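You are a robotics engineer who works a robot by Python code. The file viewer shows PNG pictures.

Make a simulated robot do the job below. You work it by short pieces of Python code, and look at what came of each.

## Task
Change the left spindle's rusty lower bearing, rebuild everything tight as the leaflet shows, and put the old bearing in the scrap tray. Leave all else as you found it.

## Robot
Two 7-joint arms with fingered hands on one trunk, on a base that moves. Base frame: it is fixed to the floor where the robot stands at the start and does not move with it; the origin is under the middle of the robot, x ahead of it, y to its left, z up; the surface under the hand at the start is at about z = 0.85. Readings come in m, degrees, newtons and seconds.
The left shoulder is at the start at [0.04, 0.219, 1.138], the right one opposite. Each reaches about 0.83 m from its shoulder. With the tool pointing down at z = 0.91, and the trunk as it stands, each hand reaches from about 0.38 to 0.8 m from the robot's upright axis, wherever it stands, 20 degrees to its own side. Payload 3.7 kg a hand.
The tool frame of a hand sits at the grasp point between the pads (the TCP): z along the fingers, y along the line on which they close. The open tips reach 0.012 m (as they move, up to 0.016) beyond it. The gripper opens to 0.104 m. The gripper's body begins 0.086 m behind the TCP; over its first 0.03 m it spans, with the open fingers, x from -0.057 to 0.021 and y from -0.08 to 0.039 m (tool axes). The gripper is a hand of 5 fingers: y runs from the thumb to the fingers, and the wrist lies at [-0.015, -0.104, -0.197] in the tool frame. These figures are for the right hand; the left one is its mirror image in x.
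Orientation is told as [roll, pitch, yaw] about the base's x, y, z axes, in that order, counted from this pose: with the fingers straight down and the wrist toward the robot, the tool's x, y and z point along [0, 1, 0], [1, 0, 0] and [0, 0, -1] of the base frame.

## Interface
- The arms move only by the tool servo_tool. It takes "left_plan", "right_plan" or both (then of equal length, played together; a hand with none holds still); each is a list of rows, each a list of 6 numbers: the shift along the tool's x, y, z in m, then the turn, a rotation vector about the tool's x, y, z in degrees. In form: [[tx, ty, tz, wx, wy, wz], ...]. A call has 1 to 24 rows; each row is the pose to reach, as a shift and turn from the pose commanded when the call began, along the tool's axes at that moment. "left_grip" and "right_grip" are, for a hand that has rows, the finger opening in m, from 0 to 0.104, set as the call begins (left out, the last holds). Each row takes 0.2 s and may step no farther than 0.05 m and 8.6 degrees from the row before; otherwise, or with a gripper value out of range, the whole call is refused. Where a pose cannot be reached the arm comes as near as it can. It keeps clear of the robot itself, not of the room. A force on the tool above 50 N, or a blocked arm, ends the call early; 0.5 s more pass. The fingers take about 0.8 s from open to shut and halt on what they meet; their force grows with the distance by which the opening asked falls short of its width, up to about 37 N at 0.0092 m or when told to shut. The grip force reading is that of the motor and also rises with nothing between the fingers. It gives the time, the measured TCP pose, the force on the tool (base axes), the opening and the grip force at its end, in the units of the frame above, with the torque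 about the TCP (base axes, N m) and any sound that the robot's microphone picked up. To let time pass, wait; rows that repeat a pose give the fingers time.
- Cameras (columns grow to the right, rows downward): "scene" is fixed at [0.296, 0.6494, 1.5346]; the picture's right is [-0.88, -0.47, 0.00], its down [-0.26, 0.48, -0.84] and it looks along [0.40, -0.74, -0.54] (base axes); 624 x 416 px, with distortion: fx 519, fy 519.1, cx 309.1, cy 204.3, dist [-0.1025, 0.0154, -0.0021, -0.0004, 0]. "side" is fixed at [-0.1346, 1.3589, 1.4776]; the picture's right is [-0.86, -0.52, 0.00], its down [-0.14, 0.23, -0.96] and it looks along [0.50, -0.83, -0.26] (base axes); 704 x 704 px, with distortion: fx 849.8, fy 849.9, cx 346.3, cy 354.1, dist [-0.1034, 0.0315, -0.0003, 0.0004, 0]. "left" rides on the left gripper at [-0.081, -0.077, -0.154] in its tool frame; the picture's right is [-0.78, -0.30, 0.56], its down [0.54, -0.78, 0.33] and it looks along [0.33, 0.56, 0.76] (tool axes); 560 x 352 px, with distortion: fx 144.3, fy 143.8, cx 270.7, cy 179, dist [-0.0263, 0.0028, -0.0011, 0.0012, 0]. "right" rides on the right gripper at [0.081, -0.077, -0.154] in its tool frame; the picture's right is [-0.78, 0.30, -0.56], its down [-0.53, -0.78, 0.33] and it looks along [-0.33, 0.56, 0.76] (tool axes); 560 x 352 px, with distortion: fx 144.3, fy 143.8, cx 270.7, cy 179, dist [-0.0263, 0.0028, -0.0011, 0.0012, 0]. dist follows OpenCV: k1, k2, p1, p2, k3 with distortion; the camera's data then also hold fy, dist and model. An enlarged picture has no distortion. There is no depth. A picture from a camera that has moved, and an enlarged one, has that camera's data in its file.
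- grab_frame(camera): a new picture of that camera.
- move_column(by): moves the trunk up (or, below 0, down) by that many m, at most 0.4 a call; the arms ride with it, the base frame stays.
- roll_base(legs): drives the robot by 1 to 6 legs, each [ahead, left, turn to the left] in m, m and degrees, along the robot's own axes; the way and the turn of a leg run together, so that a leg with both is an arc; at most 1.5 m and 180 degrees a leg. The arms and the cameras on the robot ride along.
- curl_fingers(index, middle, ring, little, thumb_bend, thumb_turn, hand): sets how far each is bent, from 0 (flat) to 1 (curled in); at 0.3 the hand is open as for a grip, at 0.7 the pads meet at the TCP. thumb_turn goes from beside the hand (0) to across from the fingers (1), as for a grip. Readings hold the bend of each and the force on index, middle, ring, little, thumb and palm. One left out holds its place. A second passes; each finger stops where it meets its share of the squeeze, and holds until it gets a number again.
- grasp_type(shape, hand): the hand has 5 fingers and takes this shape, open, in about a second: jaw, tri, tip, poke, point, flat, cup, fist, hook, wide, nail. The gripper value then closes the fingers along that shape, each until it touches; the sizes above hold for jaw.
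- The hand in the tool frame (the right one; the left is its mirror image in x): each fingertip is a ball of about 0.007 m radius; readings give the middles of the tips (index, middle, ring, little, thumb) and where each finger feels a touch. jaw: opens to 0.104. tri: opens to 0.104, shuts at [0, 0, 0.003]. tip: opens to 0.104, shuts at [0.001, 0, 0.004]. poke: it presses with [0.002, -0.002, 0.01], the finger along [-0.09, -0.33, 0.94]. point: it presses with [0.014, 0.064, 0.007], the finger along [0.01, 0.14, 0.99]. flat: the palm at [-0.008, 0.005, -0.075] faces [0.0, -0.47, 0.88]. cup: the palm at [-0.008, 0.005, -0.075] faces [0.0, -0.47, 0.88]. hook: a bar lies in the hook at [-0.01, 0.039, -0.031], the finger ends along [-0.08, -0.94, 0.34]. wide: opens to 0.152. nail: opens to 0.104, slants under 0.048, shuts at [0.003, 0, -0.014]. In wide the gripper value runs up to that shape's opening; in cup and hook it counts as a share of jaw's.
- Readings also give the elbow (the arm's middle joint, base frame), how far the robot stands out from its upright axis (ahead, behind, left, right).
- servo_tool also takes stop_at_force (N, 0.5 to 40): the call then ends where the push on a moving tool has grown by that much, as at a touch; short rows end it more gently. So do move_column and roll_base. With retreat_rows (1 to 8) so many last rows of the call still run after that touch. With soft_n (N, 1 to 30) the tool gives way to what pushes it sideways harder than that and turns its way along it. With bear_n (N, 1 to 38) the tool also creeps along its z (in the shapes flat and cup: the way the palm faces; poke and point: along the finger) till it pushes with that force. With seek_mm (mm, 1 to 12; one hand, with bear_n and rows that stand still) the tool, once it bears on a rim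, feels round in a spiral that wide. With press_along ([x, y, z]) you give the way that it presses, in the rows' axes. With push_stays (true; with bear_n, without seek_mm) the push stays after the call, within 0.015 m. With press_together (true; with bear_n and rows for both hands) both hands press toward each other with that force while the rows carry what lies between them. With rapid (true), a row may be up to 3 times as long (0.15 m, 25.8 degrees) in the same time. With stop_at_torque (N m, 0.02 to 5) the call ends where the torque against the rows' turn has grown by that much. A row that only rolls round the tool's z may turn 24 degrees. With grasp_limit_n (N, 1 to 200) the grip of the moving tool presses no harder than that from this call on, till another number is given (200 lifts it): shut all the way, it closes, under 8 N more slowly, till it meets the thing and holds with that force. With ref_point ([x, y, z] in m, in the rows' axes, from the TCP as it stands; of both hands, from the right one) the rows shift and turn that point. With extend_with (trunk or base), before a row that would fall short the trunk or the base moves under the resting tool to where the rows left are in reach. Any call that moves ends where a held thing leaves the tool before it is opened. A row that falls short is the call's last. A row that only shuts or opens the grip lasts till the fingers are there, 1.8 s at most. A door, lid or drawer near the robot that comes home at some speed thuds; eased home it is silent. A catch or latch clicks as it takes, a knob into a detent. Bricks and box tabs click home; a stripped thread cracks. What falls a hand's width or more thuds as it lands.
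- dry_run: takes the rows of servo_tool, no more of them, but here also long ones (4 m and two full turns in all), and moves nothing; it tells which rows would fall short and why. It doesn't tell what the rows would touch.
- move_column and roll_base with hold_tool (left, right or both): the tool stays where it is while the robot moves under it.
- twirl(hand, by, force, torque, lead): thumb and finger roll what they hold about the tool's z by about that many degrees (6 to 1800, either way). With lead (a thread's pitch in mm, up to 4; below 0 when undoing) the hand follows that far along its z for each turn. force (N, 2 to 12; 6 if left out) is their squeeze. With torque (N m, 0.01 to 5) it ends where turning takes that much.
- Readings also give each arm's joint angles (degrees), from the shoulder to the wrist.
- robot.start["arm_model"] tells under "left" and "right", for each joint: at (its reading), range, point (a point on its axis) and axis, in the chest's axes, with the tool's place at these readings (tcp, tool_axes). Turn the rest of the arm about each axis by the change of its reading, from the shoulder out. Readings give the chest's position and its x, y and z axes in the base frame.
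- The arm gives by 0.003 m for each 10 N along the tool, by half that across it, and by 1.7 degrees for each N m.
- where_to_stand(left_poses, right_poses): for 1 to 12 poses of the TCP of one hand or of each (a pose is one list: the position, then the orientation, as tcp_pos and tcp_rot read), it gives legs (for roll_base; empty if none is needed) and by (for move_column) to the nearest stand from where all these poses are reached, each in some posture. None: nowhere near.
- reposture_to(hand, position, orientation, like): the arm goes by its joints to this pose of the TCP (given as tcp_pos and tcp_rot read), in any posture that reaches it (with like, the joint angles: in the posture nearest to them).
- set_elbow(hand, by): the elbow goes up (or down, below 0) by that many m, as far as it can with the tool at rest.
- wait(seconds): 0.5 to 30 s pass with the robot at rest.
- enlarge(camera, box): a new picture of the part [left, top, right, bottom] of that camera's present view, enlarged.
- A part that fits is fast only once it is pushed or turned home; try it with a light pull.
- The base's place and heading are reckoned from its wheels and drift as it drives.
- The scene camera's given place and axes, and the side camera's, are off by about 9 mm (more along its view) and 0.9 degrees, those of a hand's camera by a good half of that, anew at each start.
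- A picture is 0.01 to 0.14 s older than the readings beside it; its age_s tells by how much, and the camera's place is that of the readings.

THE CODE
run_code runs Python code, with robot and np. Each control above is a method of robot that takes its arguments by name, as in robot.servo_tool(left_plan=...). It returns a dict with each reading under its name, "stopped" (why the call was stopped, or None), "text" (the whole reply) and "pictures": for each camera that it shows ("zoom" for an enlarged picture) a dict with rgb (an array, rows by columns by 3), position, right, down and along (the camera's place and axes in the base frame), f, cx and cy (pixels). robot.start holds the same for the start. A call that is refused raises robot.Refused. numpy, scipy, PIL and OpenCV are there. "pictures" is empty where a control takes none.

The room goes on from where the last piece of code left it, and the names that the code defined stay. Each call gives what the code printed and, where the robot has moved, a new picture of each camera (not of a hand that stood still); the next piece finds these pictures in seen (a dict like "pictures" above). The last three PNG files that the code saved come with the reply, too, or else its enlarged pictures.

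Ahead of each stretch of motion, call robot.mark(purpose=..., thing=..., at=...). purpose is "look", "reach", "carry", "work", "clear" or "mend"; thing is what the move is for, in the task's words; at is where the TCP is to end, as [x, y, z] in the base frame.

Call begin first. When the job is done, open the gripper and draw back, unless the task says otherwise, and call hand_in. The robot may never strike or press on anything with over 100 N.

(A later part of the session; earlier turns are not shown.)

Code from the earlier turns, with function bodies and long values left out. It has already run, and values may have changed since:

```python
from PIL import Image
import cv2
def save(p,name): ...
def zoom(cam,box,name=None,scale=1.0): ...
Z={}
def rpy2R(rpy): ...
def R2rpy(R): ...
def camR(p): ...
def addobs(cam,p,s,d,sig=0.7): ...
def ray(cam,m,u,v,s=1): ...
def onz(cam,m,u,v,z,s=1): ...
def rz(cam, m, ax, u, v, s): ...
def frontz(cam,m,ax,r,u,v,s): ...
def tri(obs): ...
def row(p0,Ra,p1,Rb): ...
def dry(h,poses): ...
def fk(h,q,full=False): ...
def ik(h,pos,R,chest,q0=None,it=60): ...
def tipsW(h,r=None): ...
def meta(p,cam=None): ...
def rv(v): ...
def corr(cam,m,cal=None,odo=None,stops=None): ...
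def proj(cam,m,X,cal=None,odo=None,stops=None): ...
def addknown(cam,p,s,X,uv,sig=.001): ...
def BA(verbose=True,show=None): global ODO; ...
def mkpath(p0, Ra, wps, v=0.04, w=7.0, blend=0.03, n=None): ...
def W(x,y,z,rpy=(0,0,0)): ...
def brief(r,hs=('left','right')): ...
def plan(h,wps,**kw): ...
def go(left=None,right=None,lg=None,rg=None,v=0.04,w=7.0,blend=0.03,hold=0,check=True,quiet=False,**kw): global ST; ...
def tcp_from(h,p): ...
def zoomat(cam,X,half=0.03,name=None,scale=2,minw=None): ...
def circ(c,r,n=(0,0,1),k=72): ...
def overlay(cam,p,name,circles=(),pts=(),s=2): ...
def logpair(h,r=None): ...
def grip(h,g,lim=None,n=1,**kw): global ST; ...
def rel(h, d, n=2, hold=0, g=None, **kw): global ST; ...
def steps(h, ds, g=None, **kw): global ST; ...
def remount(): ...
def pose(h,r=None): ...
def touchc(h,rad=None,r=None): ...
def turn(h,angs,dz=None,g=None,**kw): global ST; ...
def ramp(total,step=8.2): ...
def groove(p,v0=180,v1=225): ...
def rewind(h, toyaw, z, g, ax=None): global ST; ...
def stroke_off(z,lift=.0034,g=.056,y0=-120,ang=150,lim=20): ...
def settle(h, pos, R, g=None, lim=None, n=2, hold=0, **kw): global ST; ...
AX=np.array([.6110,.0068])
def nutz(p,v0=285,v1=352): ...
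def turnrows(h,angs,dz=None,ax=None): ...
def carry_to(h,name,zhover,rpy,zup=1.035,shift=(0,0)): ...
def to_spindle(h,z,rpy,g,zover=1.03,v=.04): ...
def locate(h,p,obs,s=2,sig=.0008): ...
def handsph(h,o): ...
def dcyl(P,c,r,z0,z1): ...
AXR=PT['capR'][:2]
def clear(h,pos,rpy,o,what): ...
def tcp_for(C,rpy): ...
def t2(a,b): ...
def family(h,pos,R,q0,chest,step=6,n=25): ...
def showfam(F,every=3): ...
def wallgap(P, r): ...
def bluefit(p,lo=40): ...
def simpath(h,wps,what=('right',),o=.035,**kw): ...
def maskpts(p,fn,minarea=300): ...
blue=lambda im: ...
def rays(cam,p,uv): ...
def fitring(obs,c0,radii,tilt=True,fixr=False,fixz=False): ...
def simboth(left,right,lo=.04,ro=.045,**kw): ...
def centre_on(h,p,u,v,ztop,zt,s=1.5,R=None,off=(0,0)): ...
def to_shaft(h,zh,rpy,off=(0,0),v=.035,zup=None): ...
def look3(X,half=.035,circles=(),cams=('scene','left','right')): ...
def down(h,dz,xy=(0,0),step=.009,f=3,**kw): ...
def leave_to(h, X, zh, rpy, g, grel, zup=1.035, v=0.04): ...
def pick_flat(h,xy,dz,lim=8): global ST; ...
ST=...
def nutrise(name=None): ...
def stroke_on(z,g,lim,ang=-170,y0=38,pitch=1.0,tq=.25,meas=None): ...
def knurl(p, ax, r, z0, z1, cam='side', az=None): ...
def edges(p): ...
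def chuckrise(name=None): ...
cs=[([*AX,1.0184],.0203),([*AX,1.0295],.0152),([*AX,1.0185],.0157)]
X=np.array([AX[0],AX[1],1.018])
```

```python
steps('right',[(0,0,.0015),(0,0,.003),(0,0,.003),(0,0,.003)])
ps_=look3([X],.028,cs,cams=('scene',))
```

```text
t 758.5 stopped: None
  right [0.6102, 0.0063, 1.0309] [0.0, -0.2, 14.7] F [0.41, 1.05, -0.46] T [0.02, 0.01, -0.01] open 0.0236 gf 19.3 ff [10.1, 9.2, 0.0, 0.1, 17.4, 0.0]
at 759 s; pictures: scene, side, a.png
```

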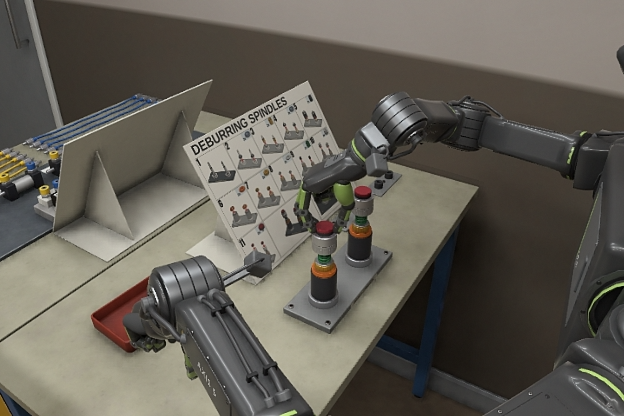

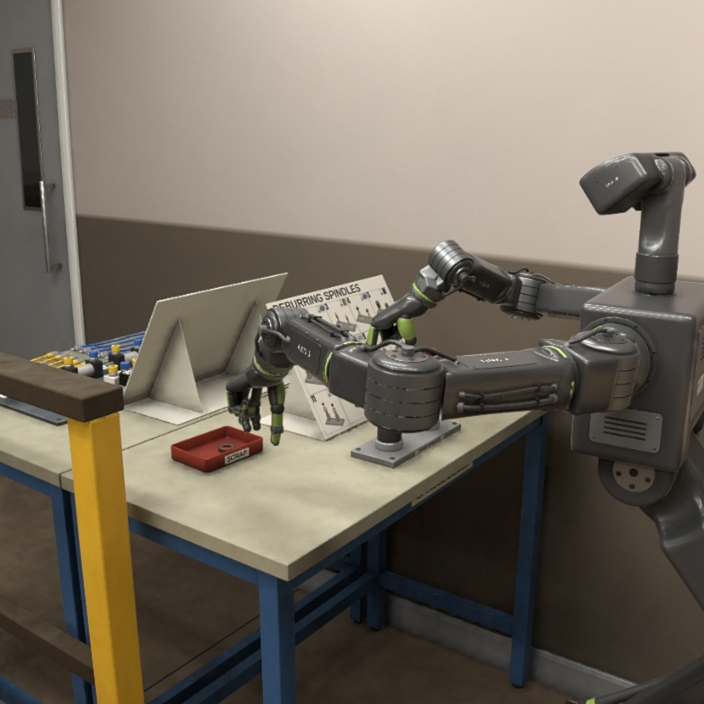

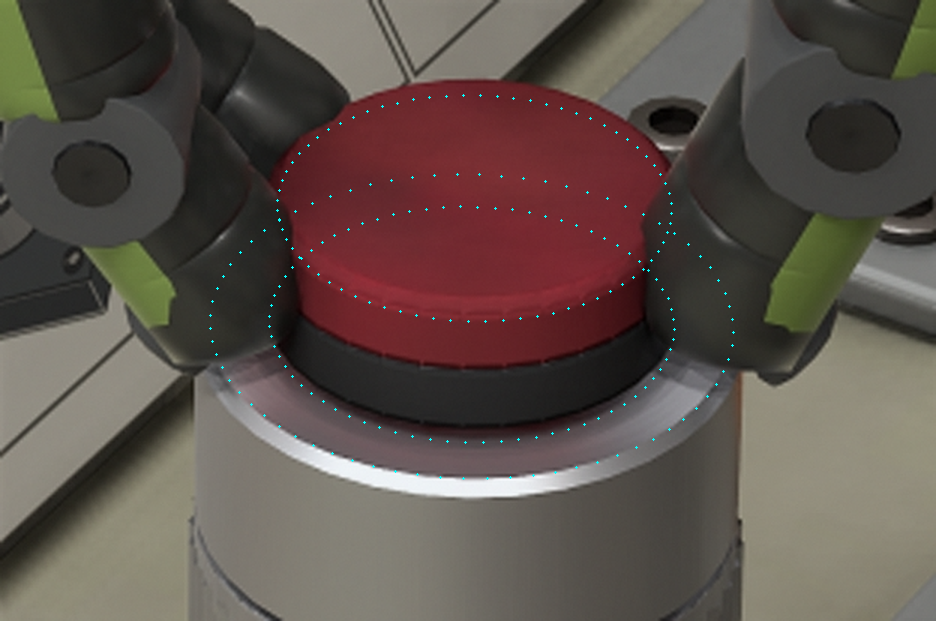

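```python
for k,v in Z.items():
    try: print(k, v['rgb'].shape, v.get('f'))
    except Exception as e: print(k,type(v))
p=zoom('scene',[215,200,320,285],'a.png',1)
p=zoom('side',[290,370,380,445],'b.png',1)
import os; print([f for f in os.listdir('.') if f.endswith('.png')])
```

```text
L1 (350, 560, 3) 544.1
R1 (350, 560, 3) 411.0
S1 (414, 624, 3) 1328.1
sideL (704, 704, 3) 5402.1
sideR (704, 704, 3) 5365.0
sceneL (414, 624, 3) 2231.7
L2 (350, 560, 3) 535.0
R2 (350, 560, 3) 377.0
L3 (350, 560, 3) 477.9
Lt (350, 560, 3) 449.9
Rt (350, 560, 3) 449.9
R3 (350, 560, 3) 824.2
R4 (350, 560, 3) 449.9
L4 (350, 560, 3) 433.4
r (350, 560, 3) 1238.2
l (350, 560, 3) 442.7
r0 (350, 560, 3) 1040.4
s (704, 704, 3) 9741.8
r2 (350, 560, 3) 380.3
r3 (350, 560, 3) 1105.8
l0 (350, 560, 3) 999.1
rs (350, 560, 3) 1140.7
sc (414, 624, 3) 5332.8
sd (704, 704, 3) 6121.4
washer_ref (350, 560, 3) 1000.8
washer_ref2 (350, 560, 3) 1000.8
['cur_right.png', 'a.png', 'c.png', 'cur_side.png', 'b.png', 'cur_scene.png']
at 759 s; pictures: a.png, b.png
```

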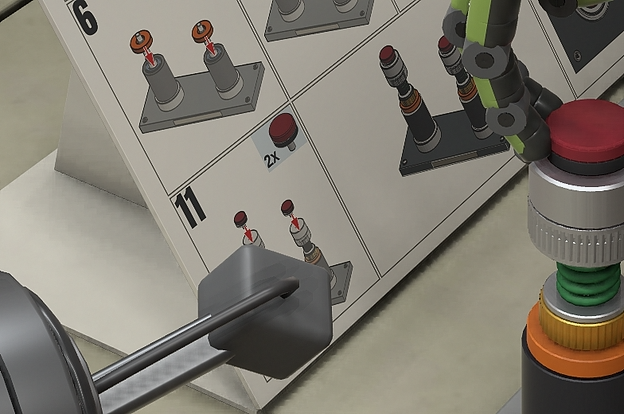

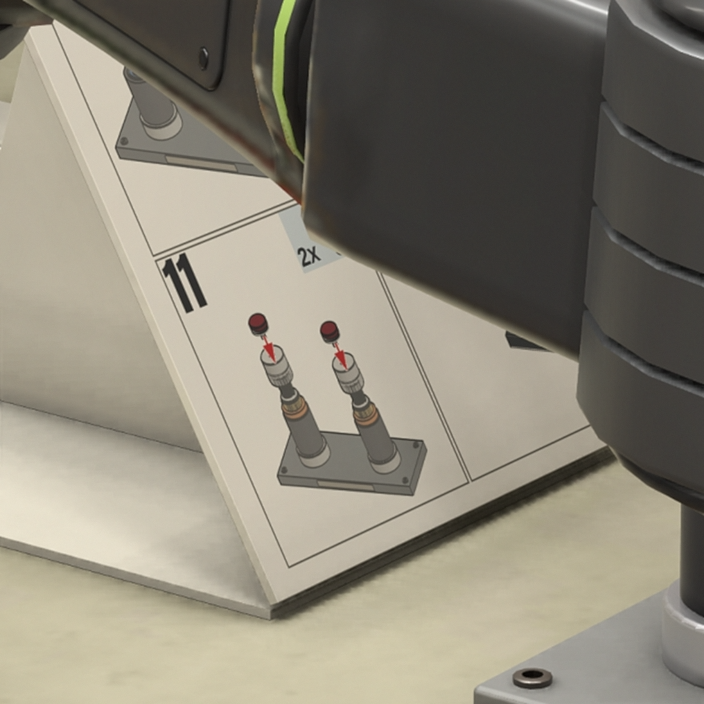

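```python
robot.mark(purpose='mend',thing='bit in the left chuck (grip higher to press it home)',at=[0.6105,0.0065,1.032])
steps('right',[(0,0,-.001),(0,0,-.001),(0,0,.001),(0,0,.0025)],g=.034)
ps_=look3([X],.028,cs,cams=('scene',))
print(pose('right')[0])
```

```text
t 759.8 stopped: None
  right [0.6092, 0.0065, 1.0333] [0.0, -0.2, 14.7] F [0.3, -0.3, 0.3] T [0.01, 0.0, -0.02] open 0.0347 gf 0.0 ff [0.1, 0.0, 0.1, 0.0, 0.0, 0.0]
[0.6099 0.0062 1.0327]
at 760 s; pictures: scene, right, side, a.png
```

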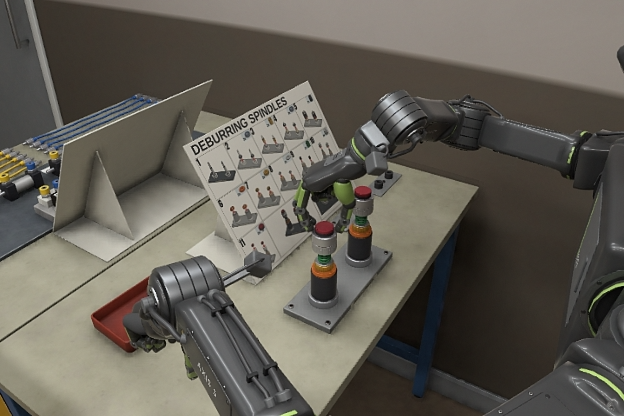

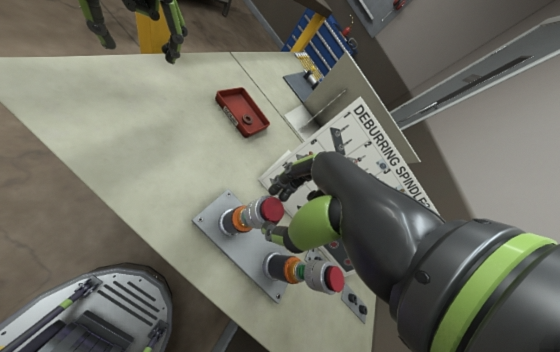

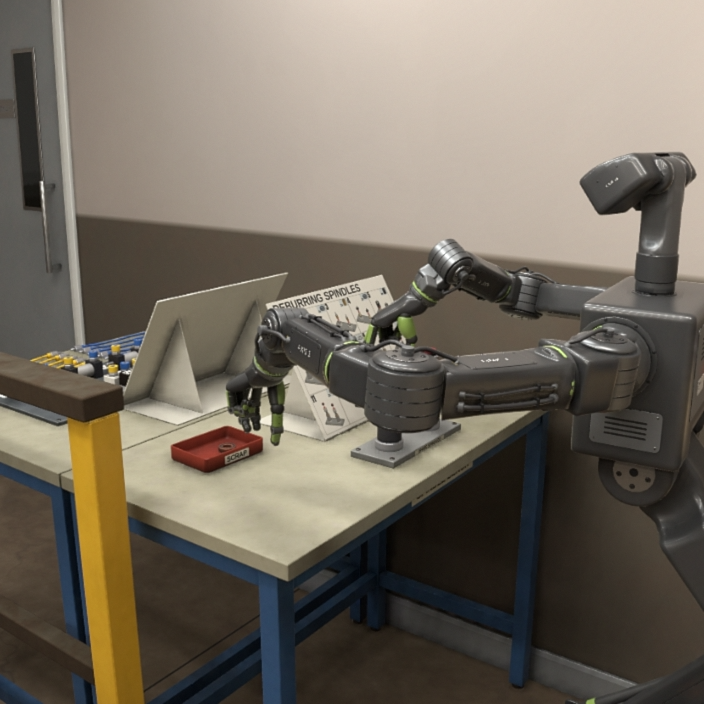

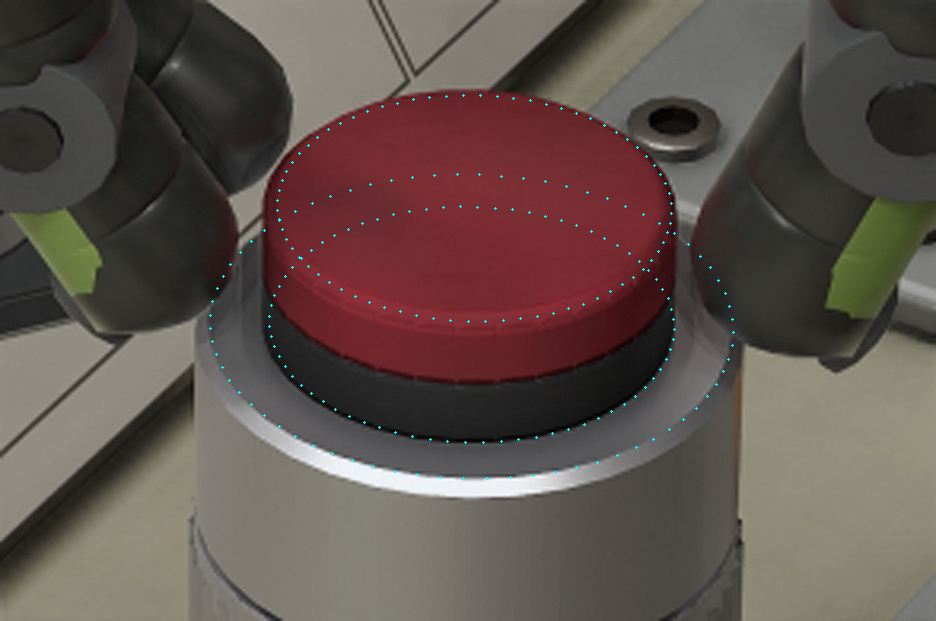

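```python
for k in('sc','sceneL','S1'):
    print(k,{a:(np.round(b,4) if not isinstance(b,str) else b) for a,b in Z[k].items() if a!='rgb'})
def warp_to(src,dst):
    def KR(p):
        K=np.array([[p['f'],0,p['cx']],[0,p.get('fy',p['f']),p['cy']],[0,0,1.]]); R=np.array([p['right'],p['down'],p['along']]); return K@R
    H=KR(dst)@np.linalg.inv(KR(src)); h,w=dst['rgb'].shape[:2]
    return cv2.warpPerspective(np.asarray(src['rgb']).astype(np.uint8),H,(w,h),flags=cv2.INTER_CUBIC)
now=zoomat('scene',X,.028,None)
o1=warp_to(Z['sc'],now); o2=warp_to(Z['sceneL'],now)
Image.fromarray(np.hstack([o1,np.asarray(now['rgb']).astype(np.uint8)])).save('a.png')
Image.fromarray(np.hstack([o2,np.asarray(now['rgb']).astype(np.uint8)])).save('b.png')
```

```text
sc {'position': array([0.296 , 0.6494, 1.5346]), 'right': array([-0.8812, -0.4728,  0.    ]), 'down': array([-0.2553,  0.4758, -0.8417]), 'along': array([ 0.398 , -0.7416, -0.54  ]), 'f': np.float64(5332.8), 'cx': np.float64(-714.3), 'cy': np.float64(426.4), 'age_s': np.float64(0.073)}
sceneL {'position': array([0.296 , 0.6494, 1.5346]), 'right': array([-0.8812, -0.4728,  0.    ]), 'down': array([-0.2553,  0.4758, -0.8417]), 'along': array([ 0.398 , -0.7416, -0.54  ]), 'f': np.float64(2231.7), 'cx': np.float64(394.9), 'cy': np.float64(647.3), 'age_s': np.float64(0.082)}
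S1 {'position': array([0.296 , 0.6494, 1.5346]), 'right': array([-0.8812, -0.4728,  0.    ]), 'down': array([-0.2553,  0.4758, -0.8417]), 'along': array([ 0.398 , -0.7416, -0.54  ]), 'f': np.float64(1328.1), 'cx': np.float64(231.7), 'cy': np.float64(62.1), 'age_s': np.float64(0.057)}
at 760 s; pictures: a.png, b.png
```

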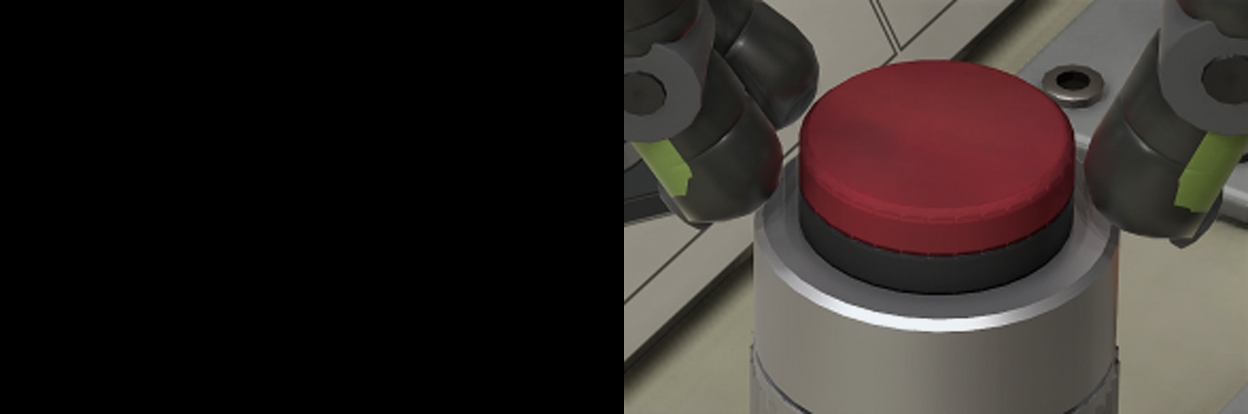

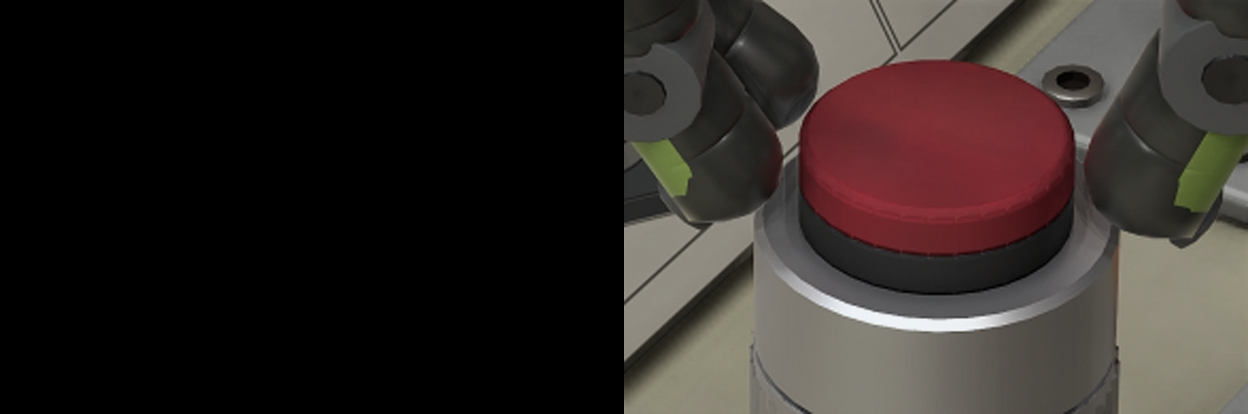

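```python
o3=warp_to(Z['S1'],now)
Image.fromarray(np.hstack([o3,np.asarray(now['rgb']).astype(np.uint8)])).save('a.png')
XR=np.array([AXR[0],AXR[1],1.018])
pr=zoomat('scene',XR,.028,'b.png',1.5)
# vertical colour profile through the middle, old vs now
def prof(im,c0=290,c1=335): return np.asarray(im,float)[:,c0:c1].mean(1)
a,b=prof(o3),prof(now['rgb'])
import matplotlib; matplotlib.use('Agg'); import matplotlib.pyplot as plt
plt.figure(figsize=(10,5))
plt.plot(a[:,0],'r--');plt.plot(a[:,1],'g--');plt.plot(b[:,0],'r');plt.plot(b[:,1],'g');plt.grid();plt.savefig('c.png');plt.close()
```

```text
Traceback (most recent call last):
  File "code175", line 8, in <module>
    import matplotlib; matplotlib.use('Agg'); import matplotlib.pyplot as plt
    ^^^^^^^^^^^^^^^^^
ModuleNotFoundError: No module named 'matplotlib'
at 760 s; pictures: a.png, b.png
```

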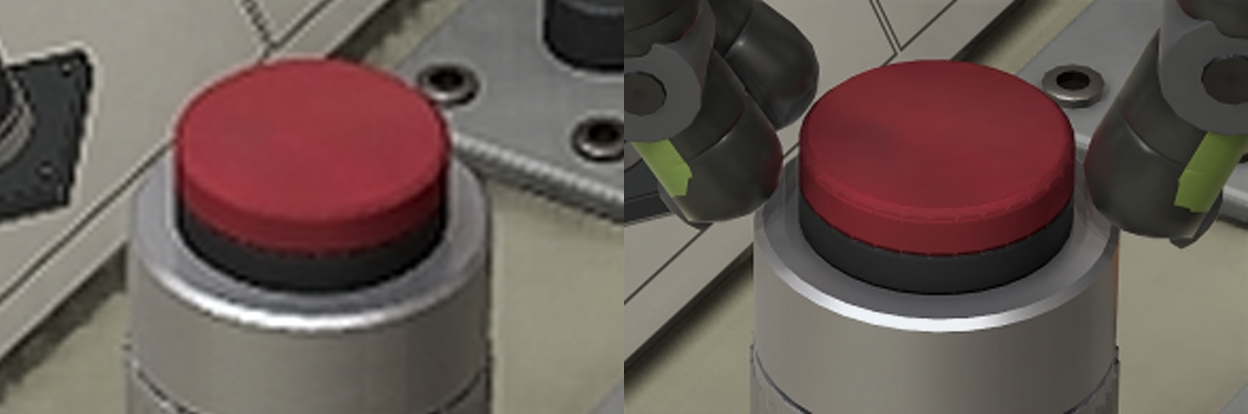

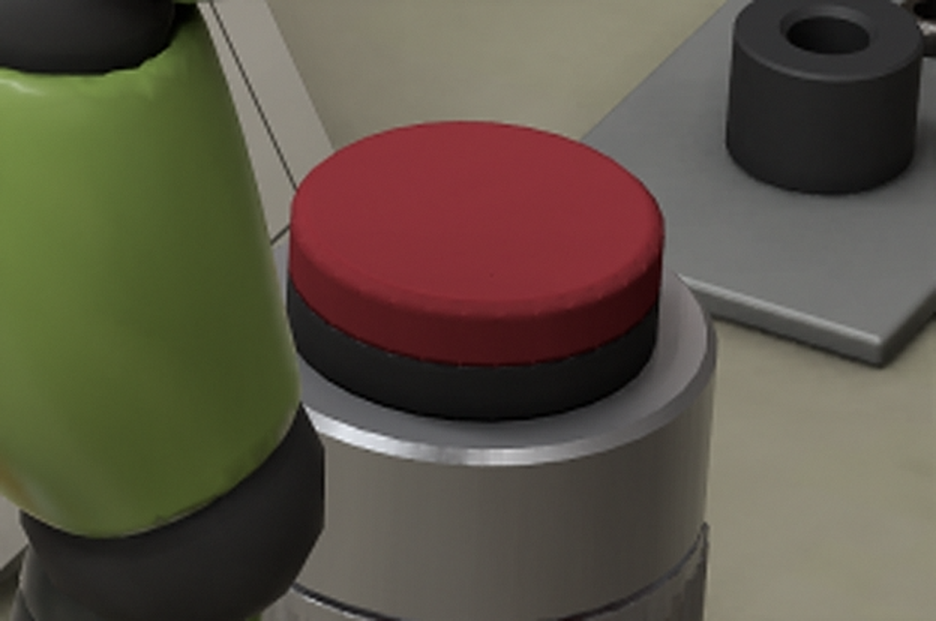

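```python
steps('right',[(0.0004,0,-.0015),(0.0004,0,-.0015)])
grip('right',0,lim=25)
ps_=look3([X],.028,cs,cams=('scene',))
print(pose('right')[0], ST['right_touch'])
```

```text
t 760.5 stopped: None
  right [0.6101, 0.0065, 1.0313] [0.0, -0.2, 14.7] F [0.6, -0.2, -0.4] T [0.01, -0.03, 0.02] open 0.0347 gf 0.1 ff [0.1, 0.1, 0.0, 0.1, 0.1, 0.0]
t 761.8 stopped: None
  right [0.61, 0.0066, 1.0312] [0.0, -0.2, 14.7] F [0.03, 0.1, 0.03] T [-0.02, -0.05, -0.02] open 0.0218 gf 24.6 ff [11.1, 11.7, 0.0, 0.0, 22.2, 0.0]
   tips [0.0091, 0.0193, 0.004] [-0.0084, 0.0189, 0.0036] [-0.0003, -0.0205, 0.0027]
[0.6101 0.0065 1.031 ] [[0.0074, 0.0153, 0.0042], [-0.0068, 0.0147, 0.0028], None, None, [-0.0006, -0.0148, 0.0027]]
at 762 s; pictures: scene, right, side, a.png
```

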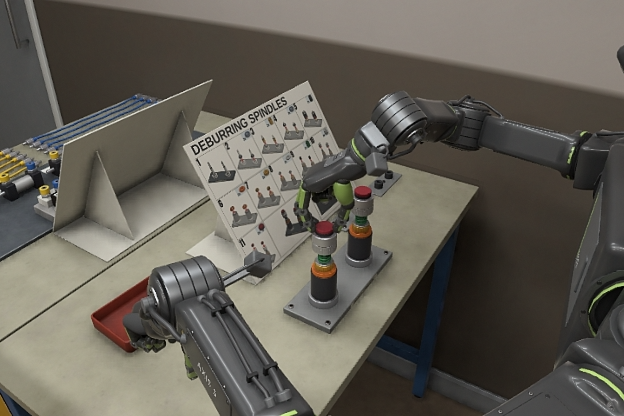

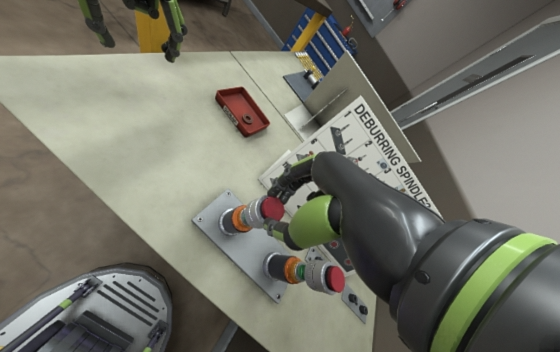

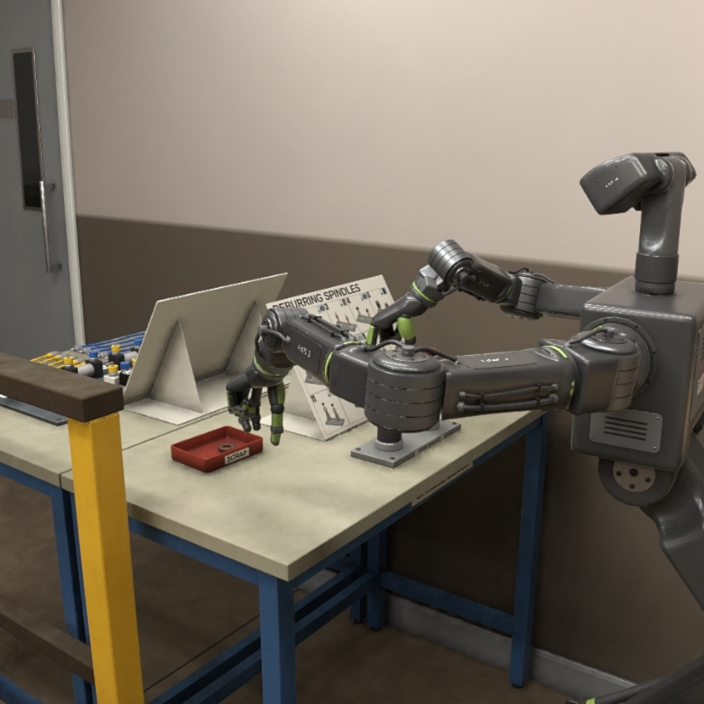

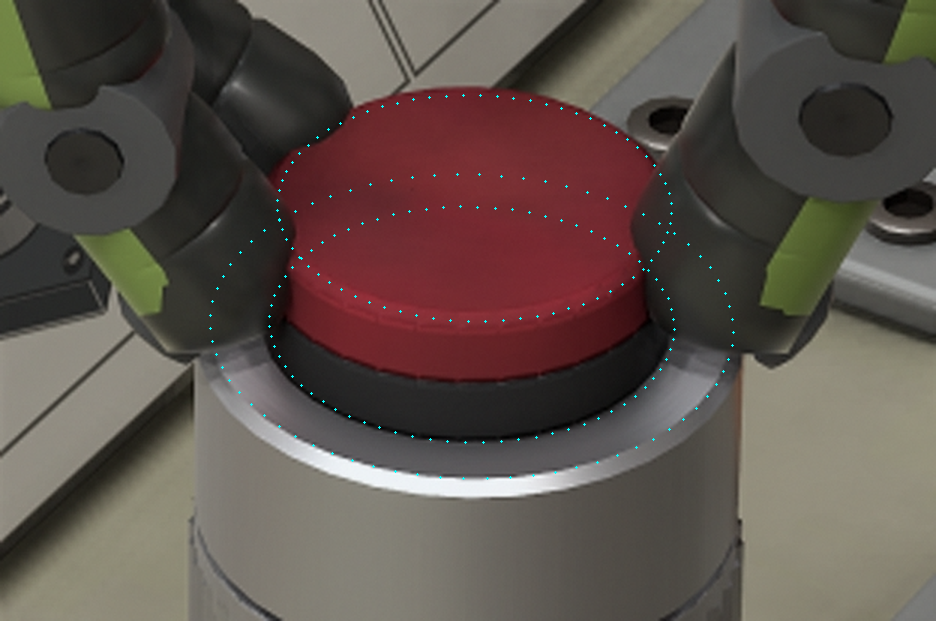

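```python
robot.mark(purpose='work',thing='bit in the left chuck (press home)',at=[0.6105,0.0065,1.030])
ST=robot.servo_tool(right_plan=[[0]*6]*8,bear_n=20)
brief(ST,['right']); print(ST['right_touch'])
ps_=look3([X],.028,cs,cams=('scene',))
```

```text
t 763.6 stopped: None
  right [0.6104, 0.0064, 1.0294] [0.2, -0.8, 14.7] F [-1.08, -1.44, 15.79] T [-0.01, 0.01, -0.01] open 0.0224 gf 24.8 ff [12.7, 15.6, 0.1, 0.0, 28.7, 0.0]
[[0.0083, 0.014, 0.0044], [-0.0063, 0.0142, 0.0038], None, None, [0.0001, -0.0161, 0.0027]]
at 764 s; pictures: scene, side, a.png
```

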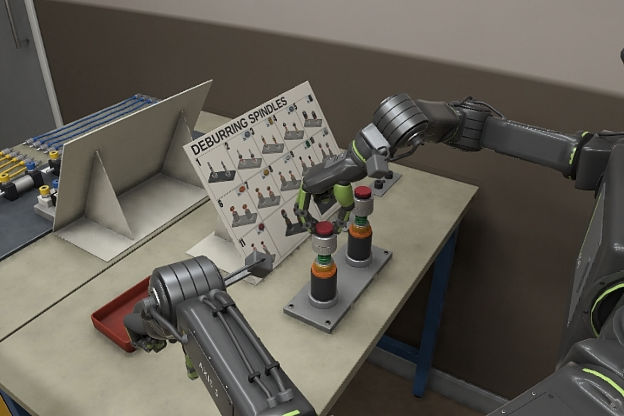

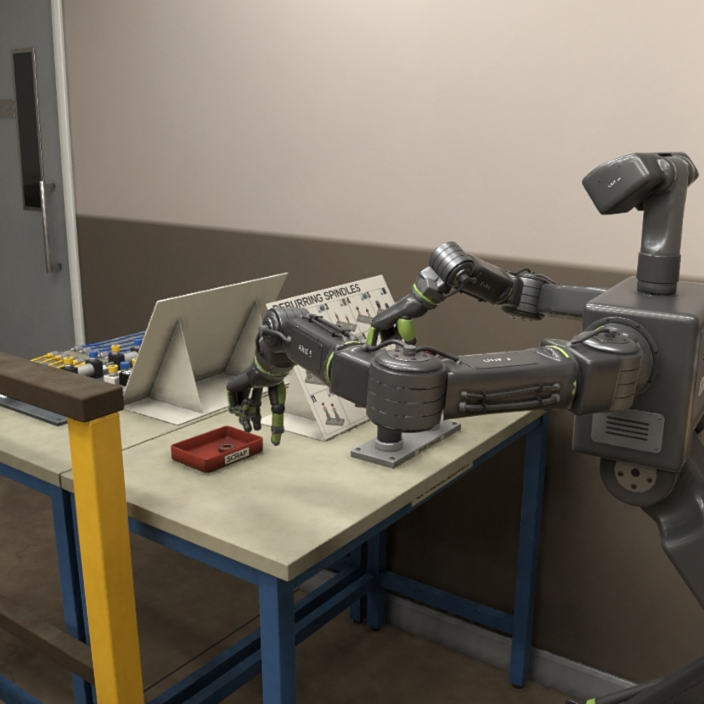

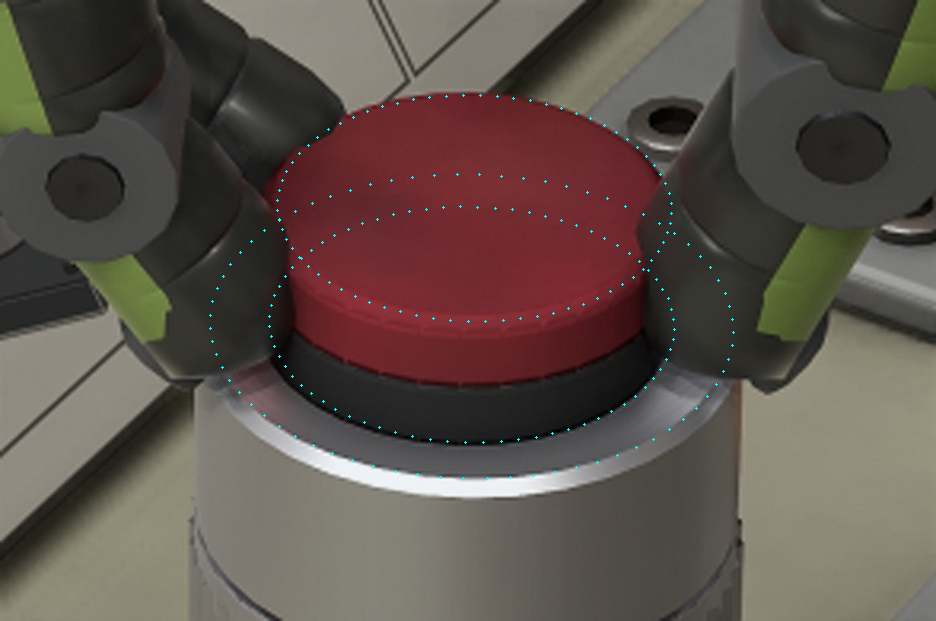

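```python
print(ST['text'])
```

```text
time_s: 763.6
left_tcp_pos: [0.6796, 0.3121, 0.9772]
left_tcp_rot: [-0.1, -0.2, -22.2]
left_wrist_force: [0.0, 0.5, -0.4]
left_mean force: [0.13, 0.1, 0.03]
left_torque: [0.0, -0.01, -0.03]
left_opening: 0.0579
left_grasp_force: 0.0
left_shape: tri
left_bend: [0.47, 0.47, 0.95, 0.96, 0.48, 1.0]
left_finger forces: [0.1, 0.1, 0.1, 0.1, 0.0, 0.0]
left_fingertips: [[-0.0089, 0.0361, 0.004], [0.0091, 0.0368, 0.004], [0.0253, -0.007, -0.0544], [0.0359, -0.0086, -0.0615], [0.0002, -0.0376, 0.0035]]
left_joint angles: [96.7, 61.8, -93.2, 91.2, 88.0, -55.8, 8.6]
left_elbow: [0.3245, 0.4892, 1.1603]
right_tcp_pos: [0.6104, 0.0064, 1.0294]
right_tcp_rot: [0.2, -0.8, 14.7]
right_wrist_force: [-1.8, -1.7, 19.5]
right_mean force: [-1.08, -1.44, 15.79]
right_torque: [-0.01, 0.01, -0.01]
right_opening: 0.0224
right_grasp_force: 24.8
right_shape: tri
right_bend: [0.62, 0.62, 1.0, 1.0, 0.61, 1.0]
right_finger forces: [12.7, 15.6, 0.1, 0.0, 28.7, 0.0]
right_fingertips: [[0.0091, 0.0178, 0.003], [-0.0094, 0.0176, 0.0037], [-0.0254, -0.0039, -0.0651], [-0.0371, -0.0048, -0.0705], [-0.0003, -0.0205, 0.0027]]
right_touch: [[0.0083, 0.014, 0.0044], [-0.0063, 0.0142, 0.0038], -, -, [0.0001, -0.0161, 0.0027]]
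right_joint angles: [84.5, 19.6, -68.1, 104.6, -125.1, 94.3, -118.4]
right_elbow: [0.4635, -0.3081, 1.1211]
right joints allow a turn about the tool's z of: [130.0, -40.0]
trunk travel left (down, up): [-0.38, 0.091]
robot x, y, heading: [0.1192, 0.0022, 0.4]
stands out: [0.633, 0.357, 0.556, 0.373]
chest position: [0.1171, 0.0003, 1.142]
chest axes: [[1.0, 0.002, 0.0001], [-0.002, 1.0, -0.0011], [-0.0001, 0.0011, 1.0]]
stops so far: 1
at 764 s; pictures: none, as the robot has not moved
```

```python
robot.mark(purpose='work',thing='bit in the left chuck (light pull check)',at=[0.6105,0.0065,1.032])
steps('right',[(0,0,.003),(0,0,.006)])
f=ST['right_wrist_force'][2]
print(f)
if f>2:
    d=min(.008,f*.0006)
    steps('right',[(0,0,d/2),(0,0,d)])
ps_=look3([X],.028,cs,cams=('scene',))
```

```text
t 764.3 stopped: None
  right [0.6103, 0.0063, 1.0298] [0.0, -0.5, 14.6] F [-1.1, -0.5, 11.5] T [0.02, -0.03, -0.02] open 0.0226 gf 25.6 ff [12.7, 13.6, 0.1, 0.0, 25.8, 0.0]
11.5
t 764.9 stopped: None
  right [0.6118, 0.0072, 1.0305] [0.0, -0.2, 14.7] F [-2.5, -0.6, 2.3] T [0.03, -0.04, 0.03] open 0.0225 gf 25.2 ff [11.6, 11.5, 0.0, 0.1, 24.7, 0.1]
at 765 s; pictures: scene, side, a.png
```

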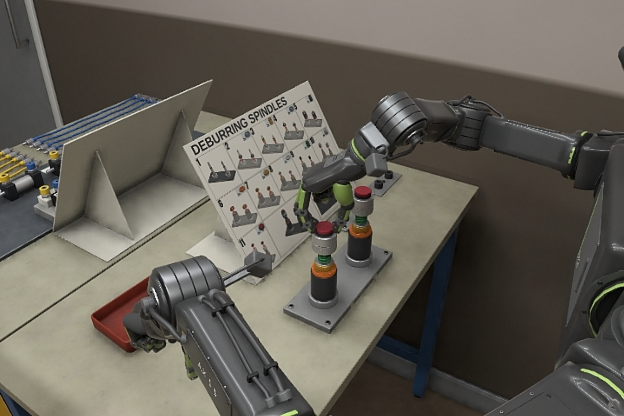

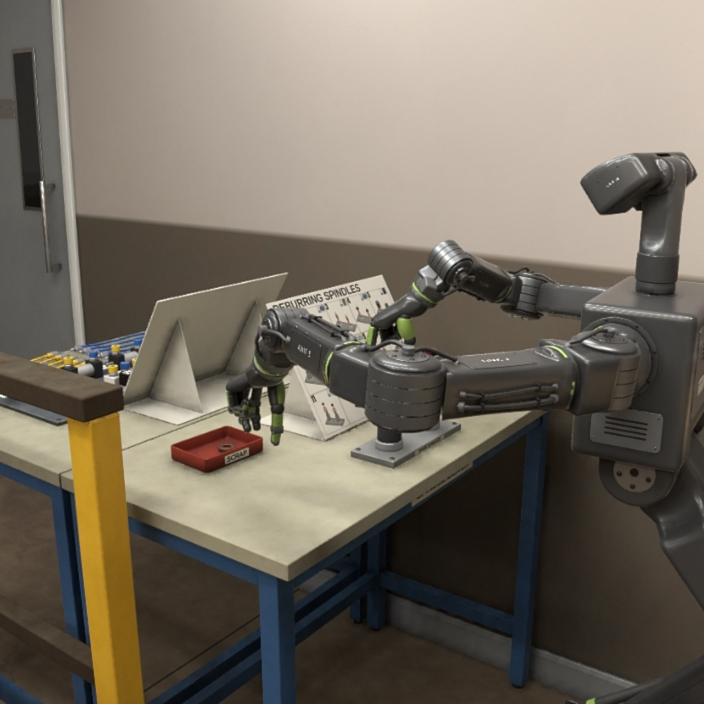

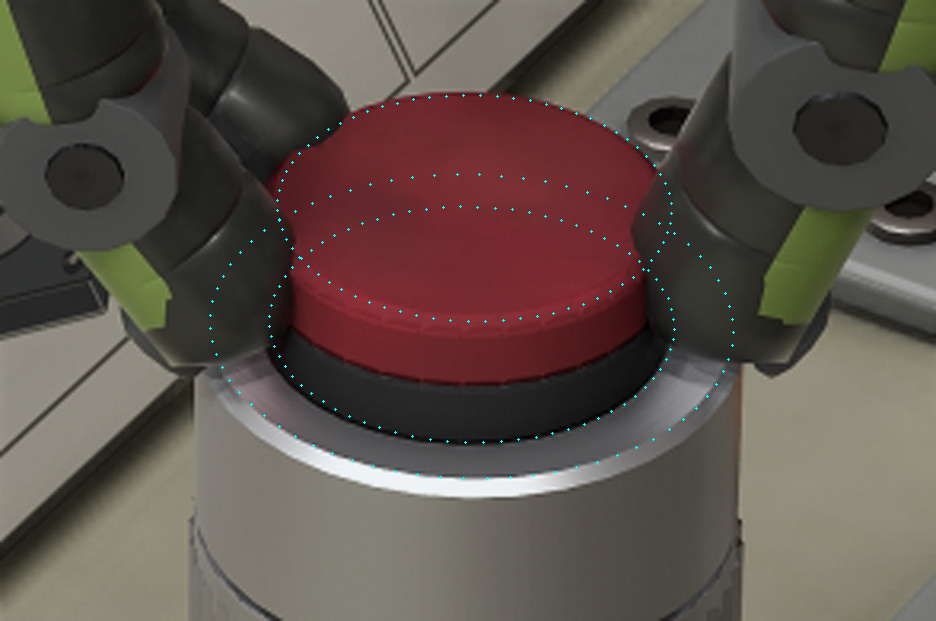

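```python
steps('right',[(-.0005,0,.002),(-.0008,0,.004),(-.0008,0,.004),(-.0008,0,.004)])
ps_=look3([X],.028,cs,cams=('scene',))
```

```text
t 765.8 stopped: None
  right [0.6107, 0.0062, 1.0338] [0.0, -0.2, 14.7] F [0.44, -0.12, 0.06] T [0.02, -0.04, -0.03] open 0.0218 gf 25.2 ff [11.8, 12.0, 0.0, 0.0, 23.0, 0.1]
at 766 s; pictures: scene, right, side, a.png
```

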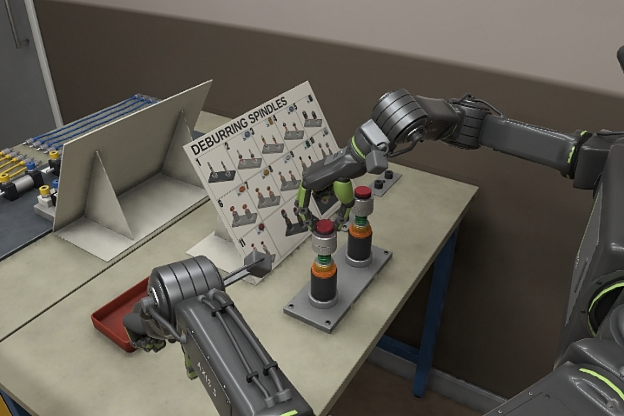

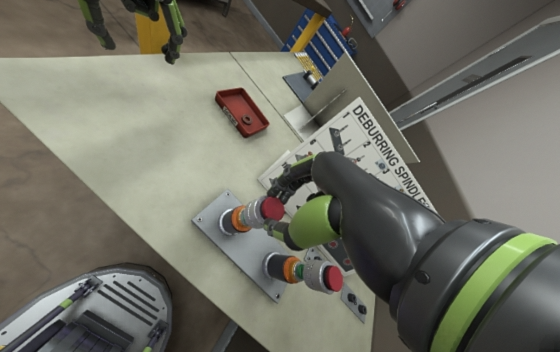

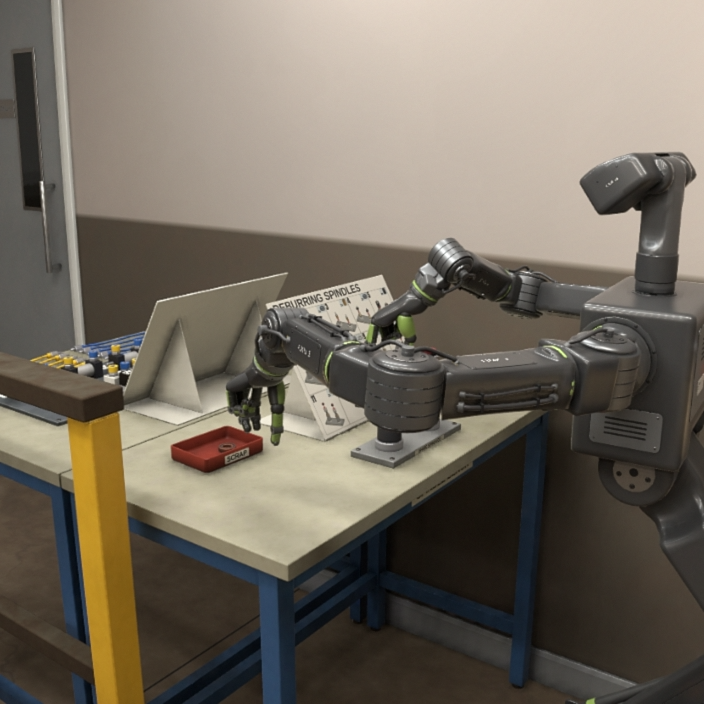

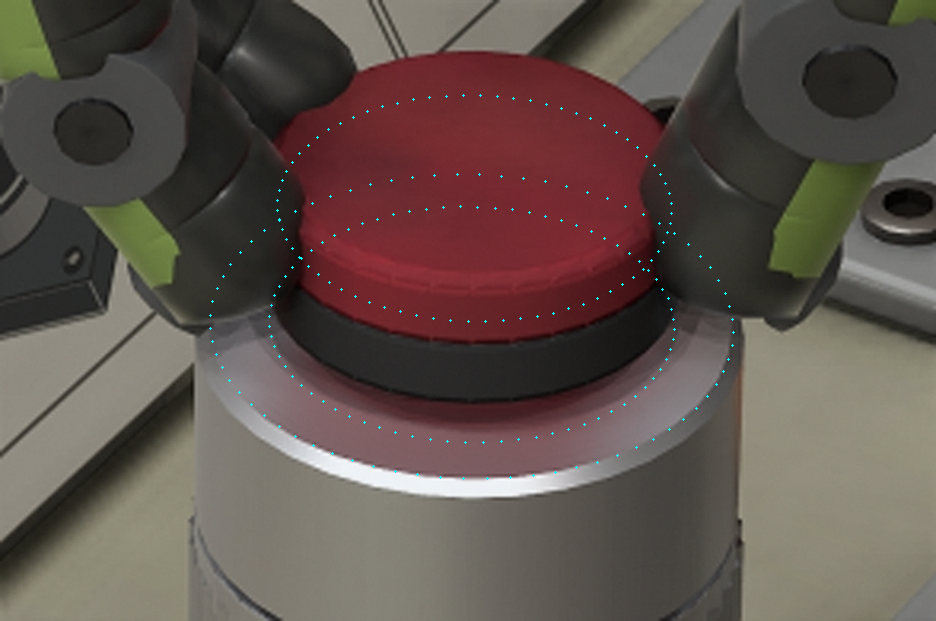

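```python
robot.mark(purpose='mend',thing='bit (lift it clear to press it home again)',at=[0.6107,0.0063,1.054])
steps('right',[(0,0,.004),(0,0,.011),(0,0,.018),(0,0,.021)])
ps_=look3([X+[0,0,.012]],.034,cs,cams=('scene','right'))
```

```text
t 766.9 stopped: None
  right [0.6111, 0.007, 1.0559] [0.0, -0.2, 14.7] F [0.7, 1.2, 0.3] T [0.0, 0.01, 0.01] open 0.0218 gf 24.8 ff [11.8, 12.1, 0.1, 0.1, 23.0, 0.0]
at 767 s; pictures: scene, right, side, a.png, b.png
```

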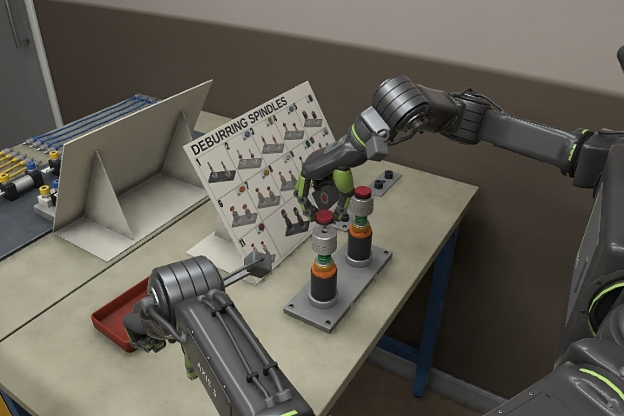

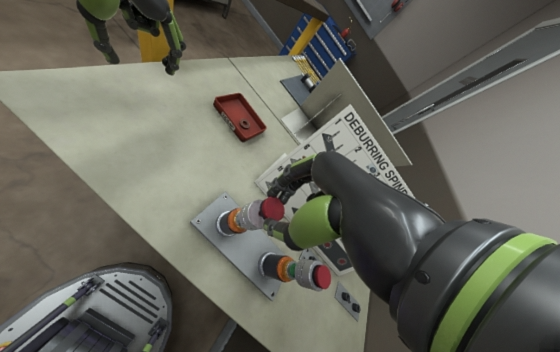

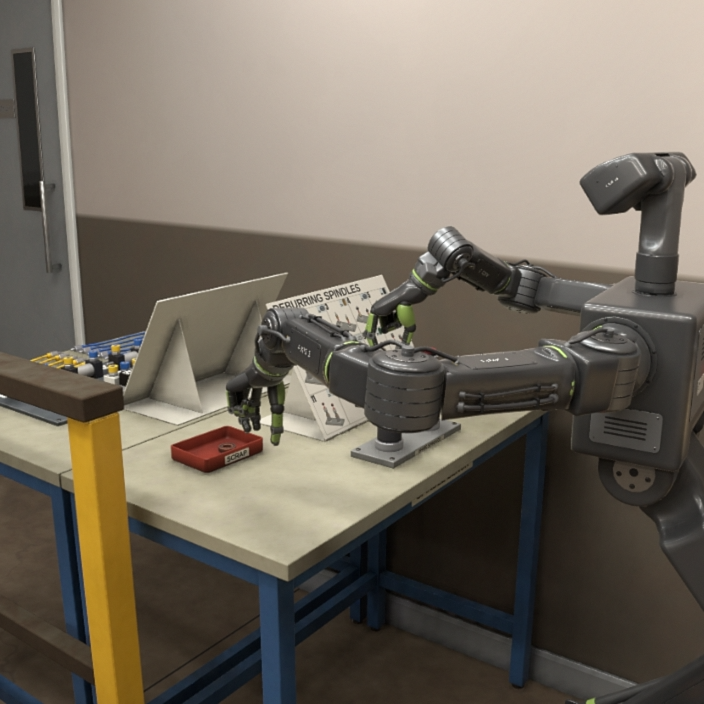

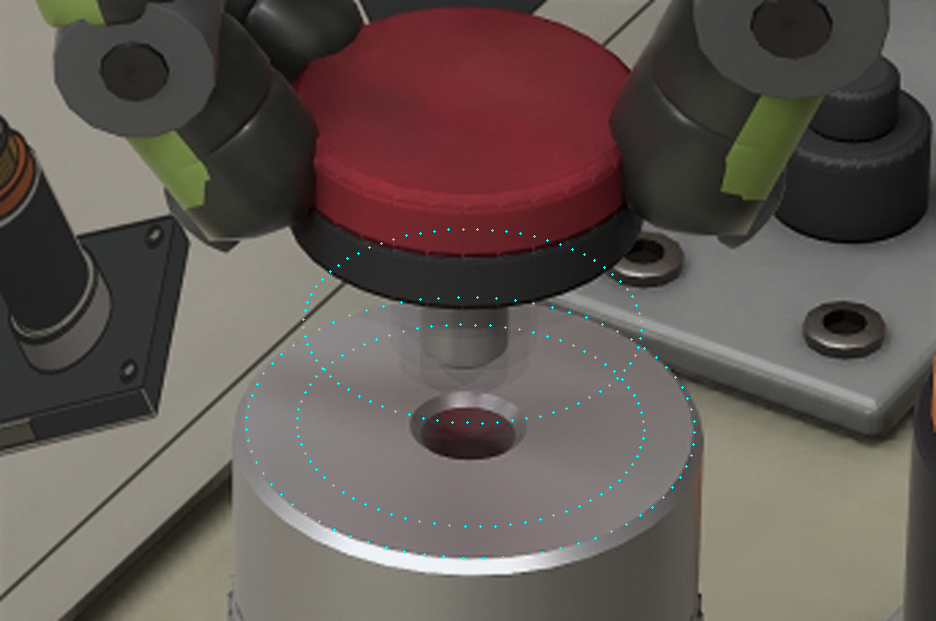

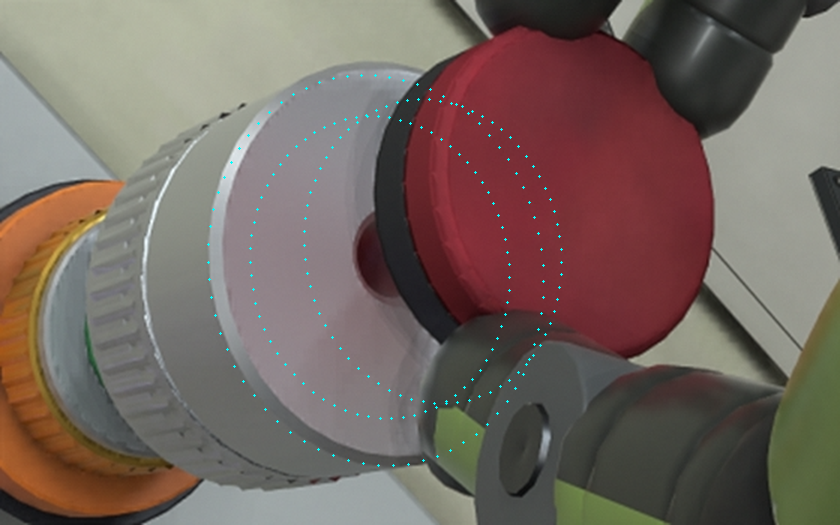

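```python
robot.mark(purpose='work',thing='bit into the left chuck (press home)',at=[0.6106,0.0065,1.030])
steps('right',[(-.0003*k/5,-.0002*k/5,-.0245*k/5) for k in range(1,6)],stop_at_force=5)
print(pose('right')[0])
if ST['right_tcp_pos'][2]<1.034:
    ST=robot.servo_tool(right_plan=[[0]*6]*10,bear_n=24)
    brief(ST,['right']); print(ST['right_wrist_force'],ST['right_touch'])
ps_=look3([X],.028,cs,cams=('scene',))
```

```text
t 768.4 stopped: stopped in row 5 (right hand): the force on the tool changed by as much as was asked; the commanded pose now lies on the row's line, as far along as the tool got
  right [0.6102, 0.0079, 1.0431] [-0.1, -0.3, 14.7] F [1.2, -0.3, 0.5] T [-0.01, -0.02, 0.0] open 0.0218 gf 24.8 ff [11.9, 12.8, 0.0, 0.0, 22.9, 0.1]
[0.6093 0.007  1.0432]
at 768 s; pictures: scene, right, side, a.png
```

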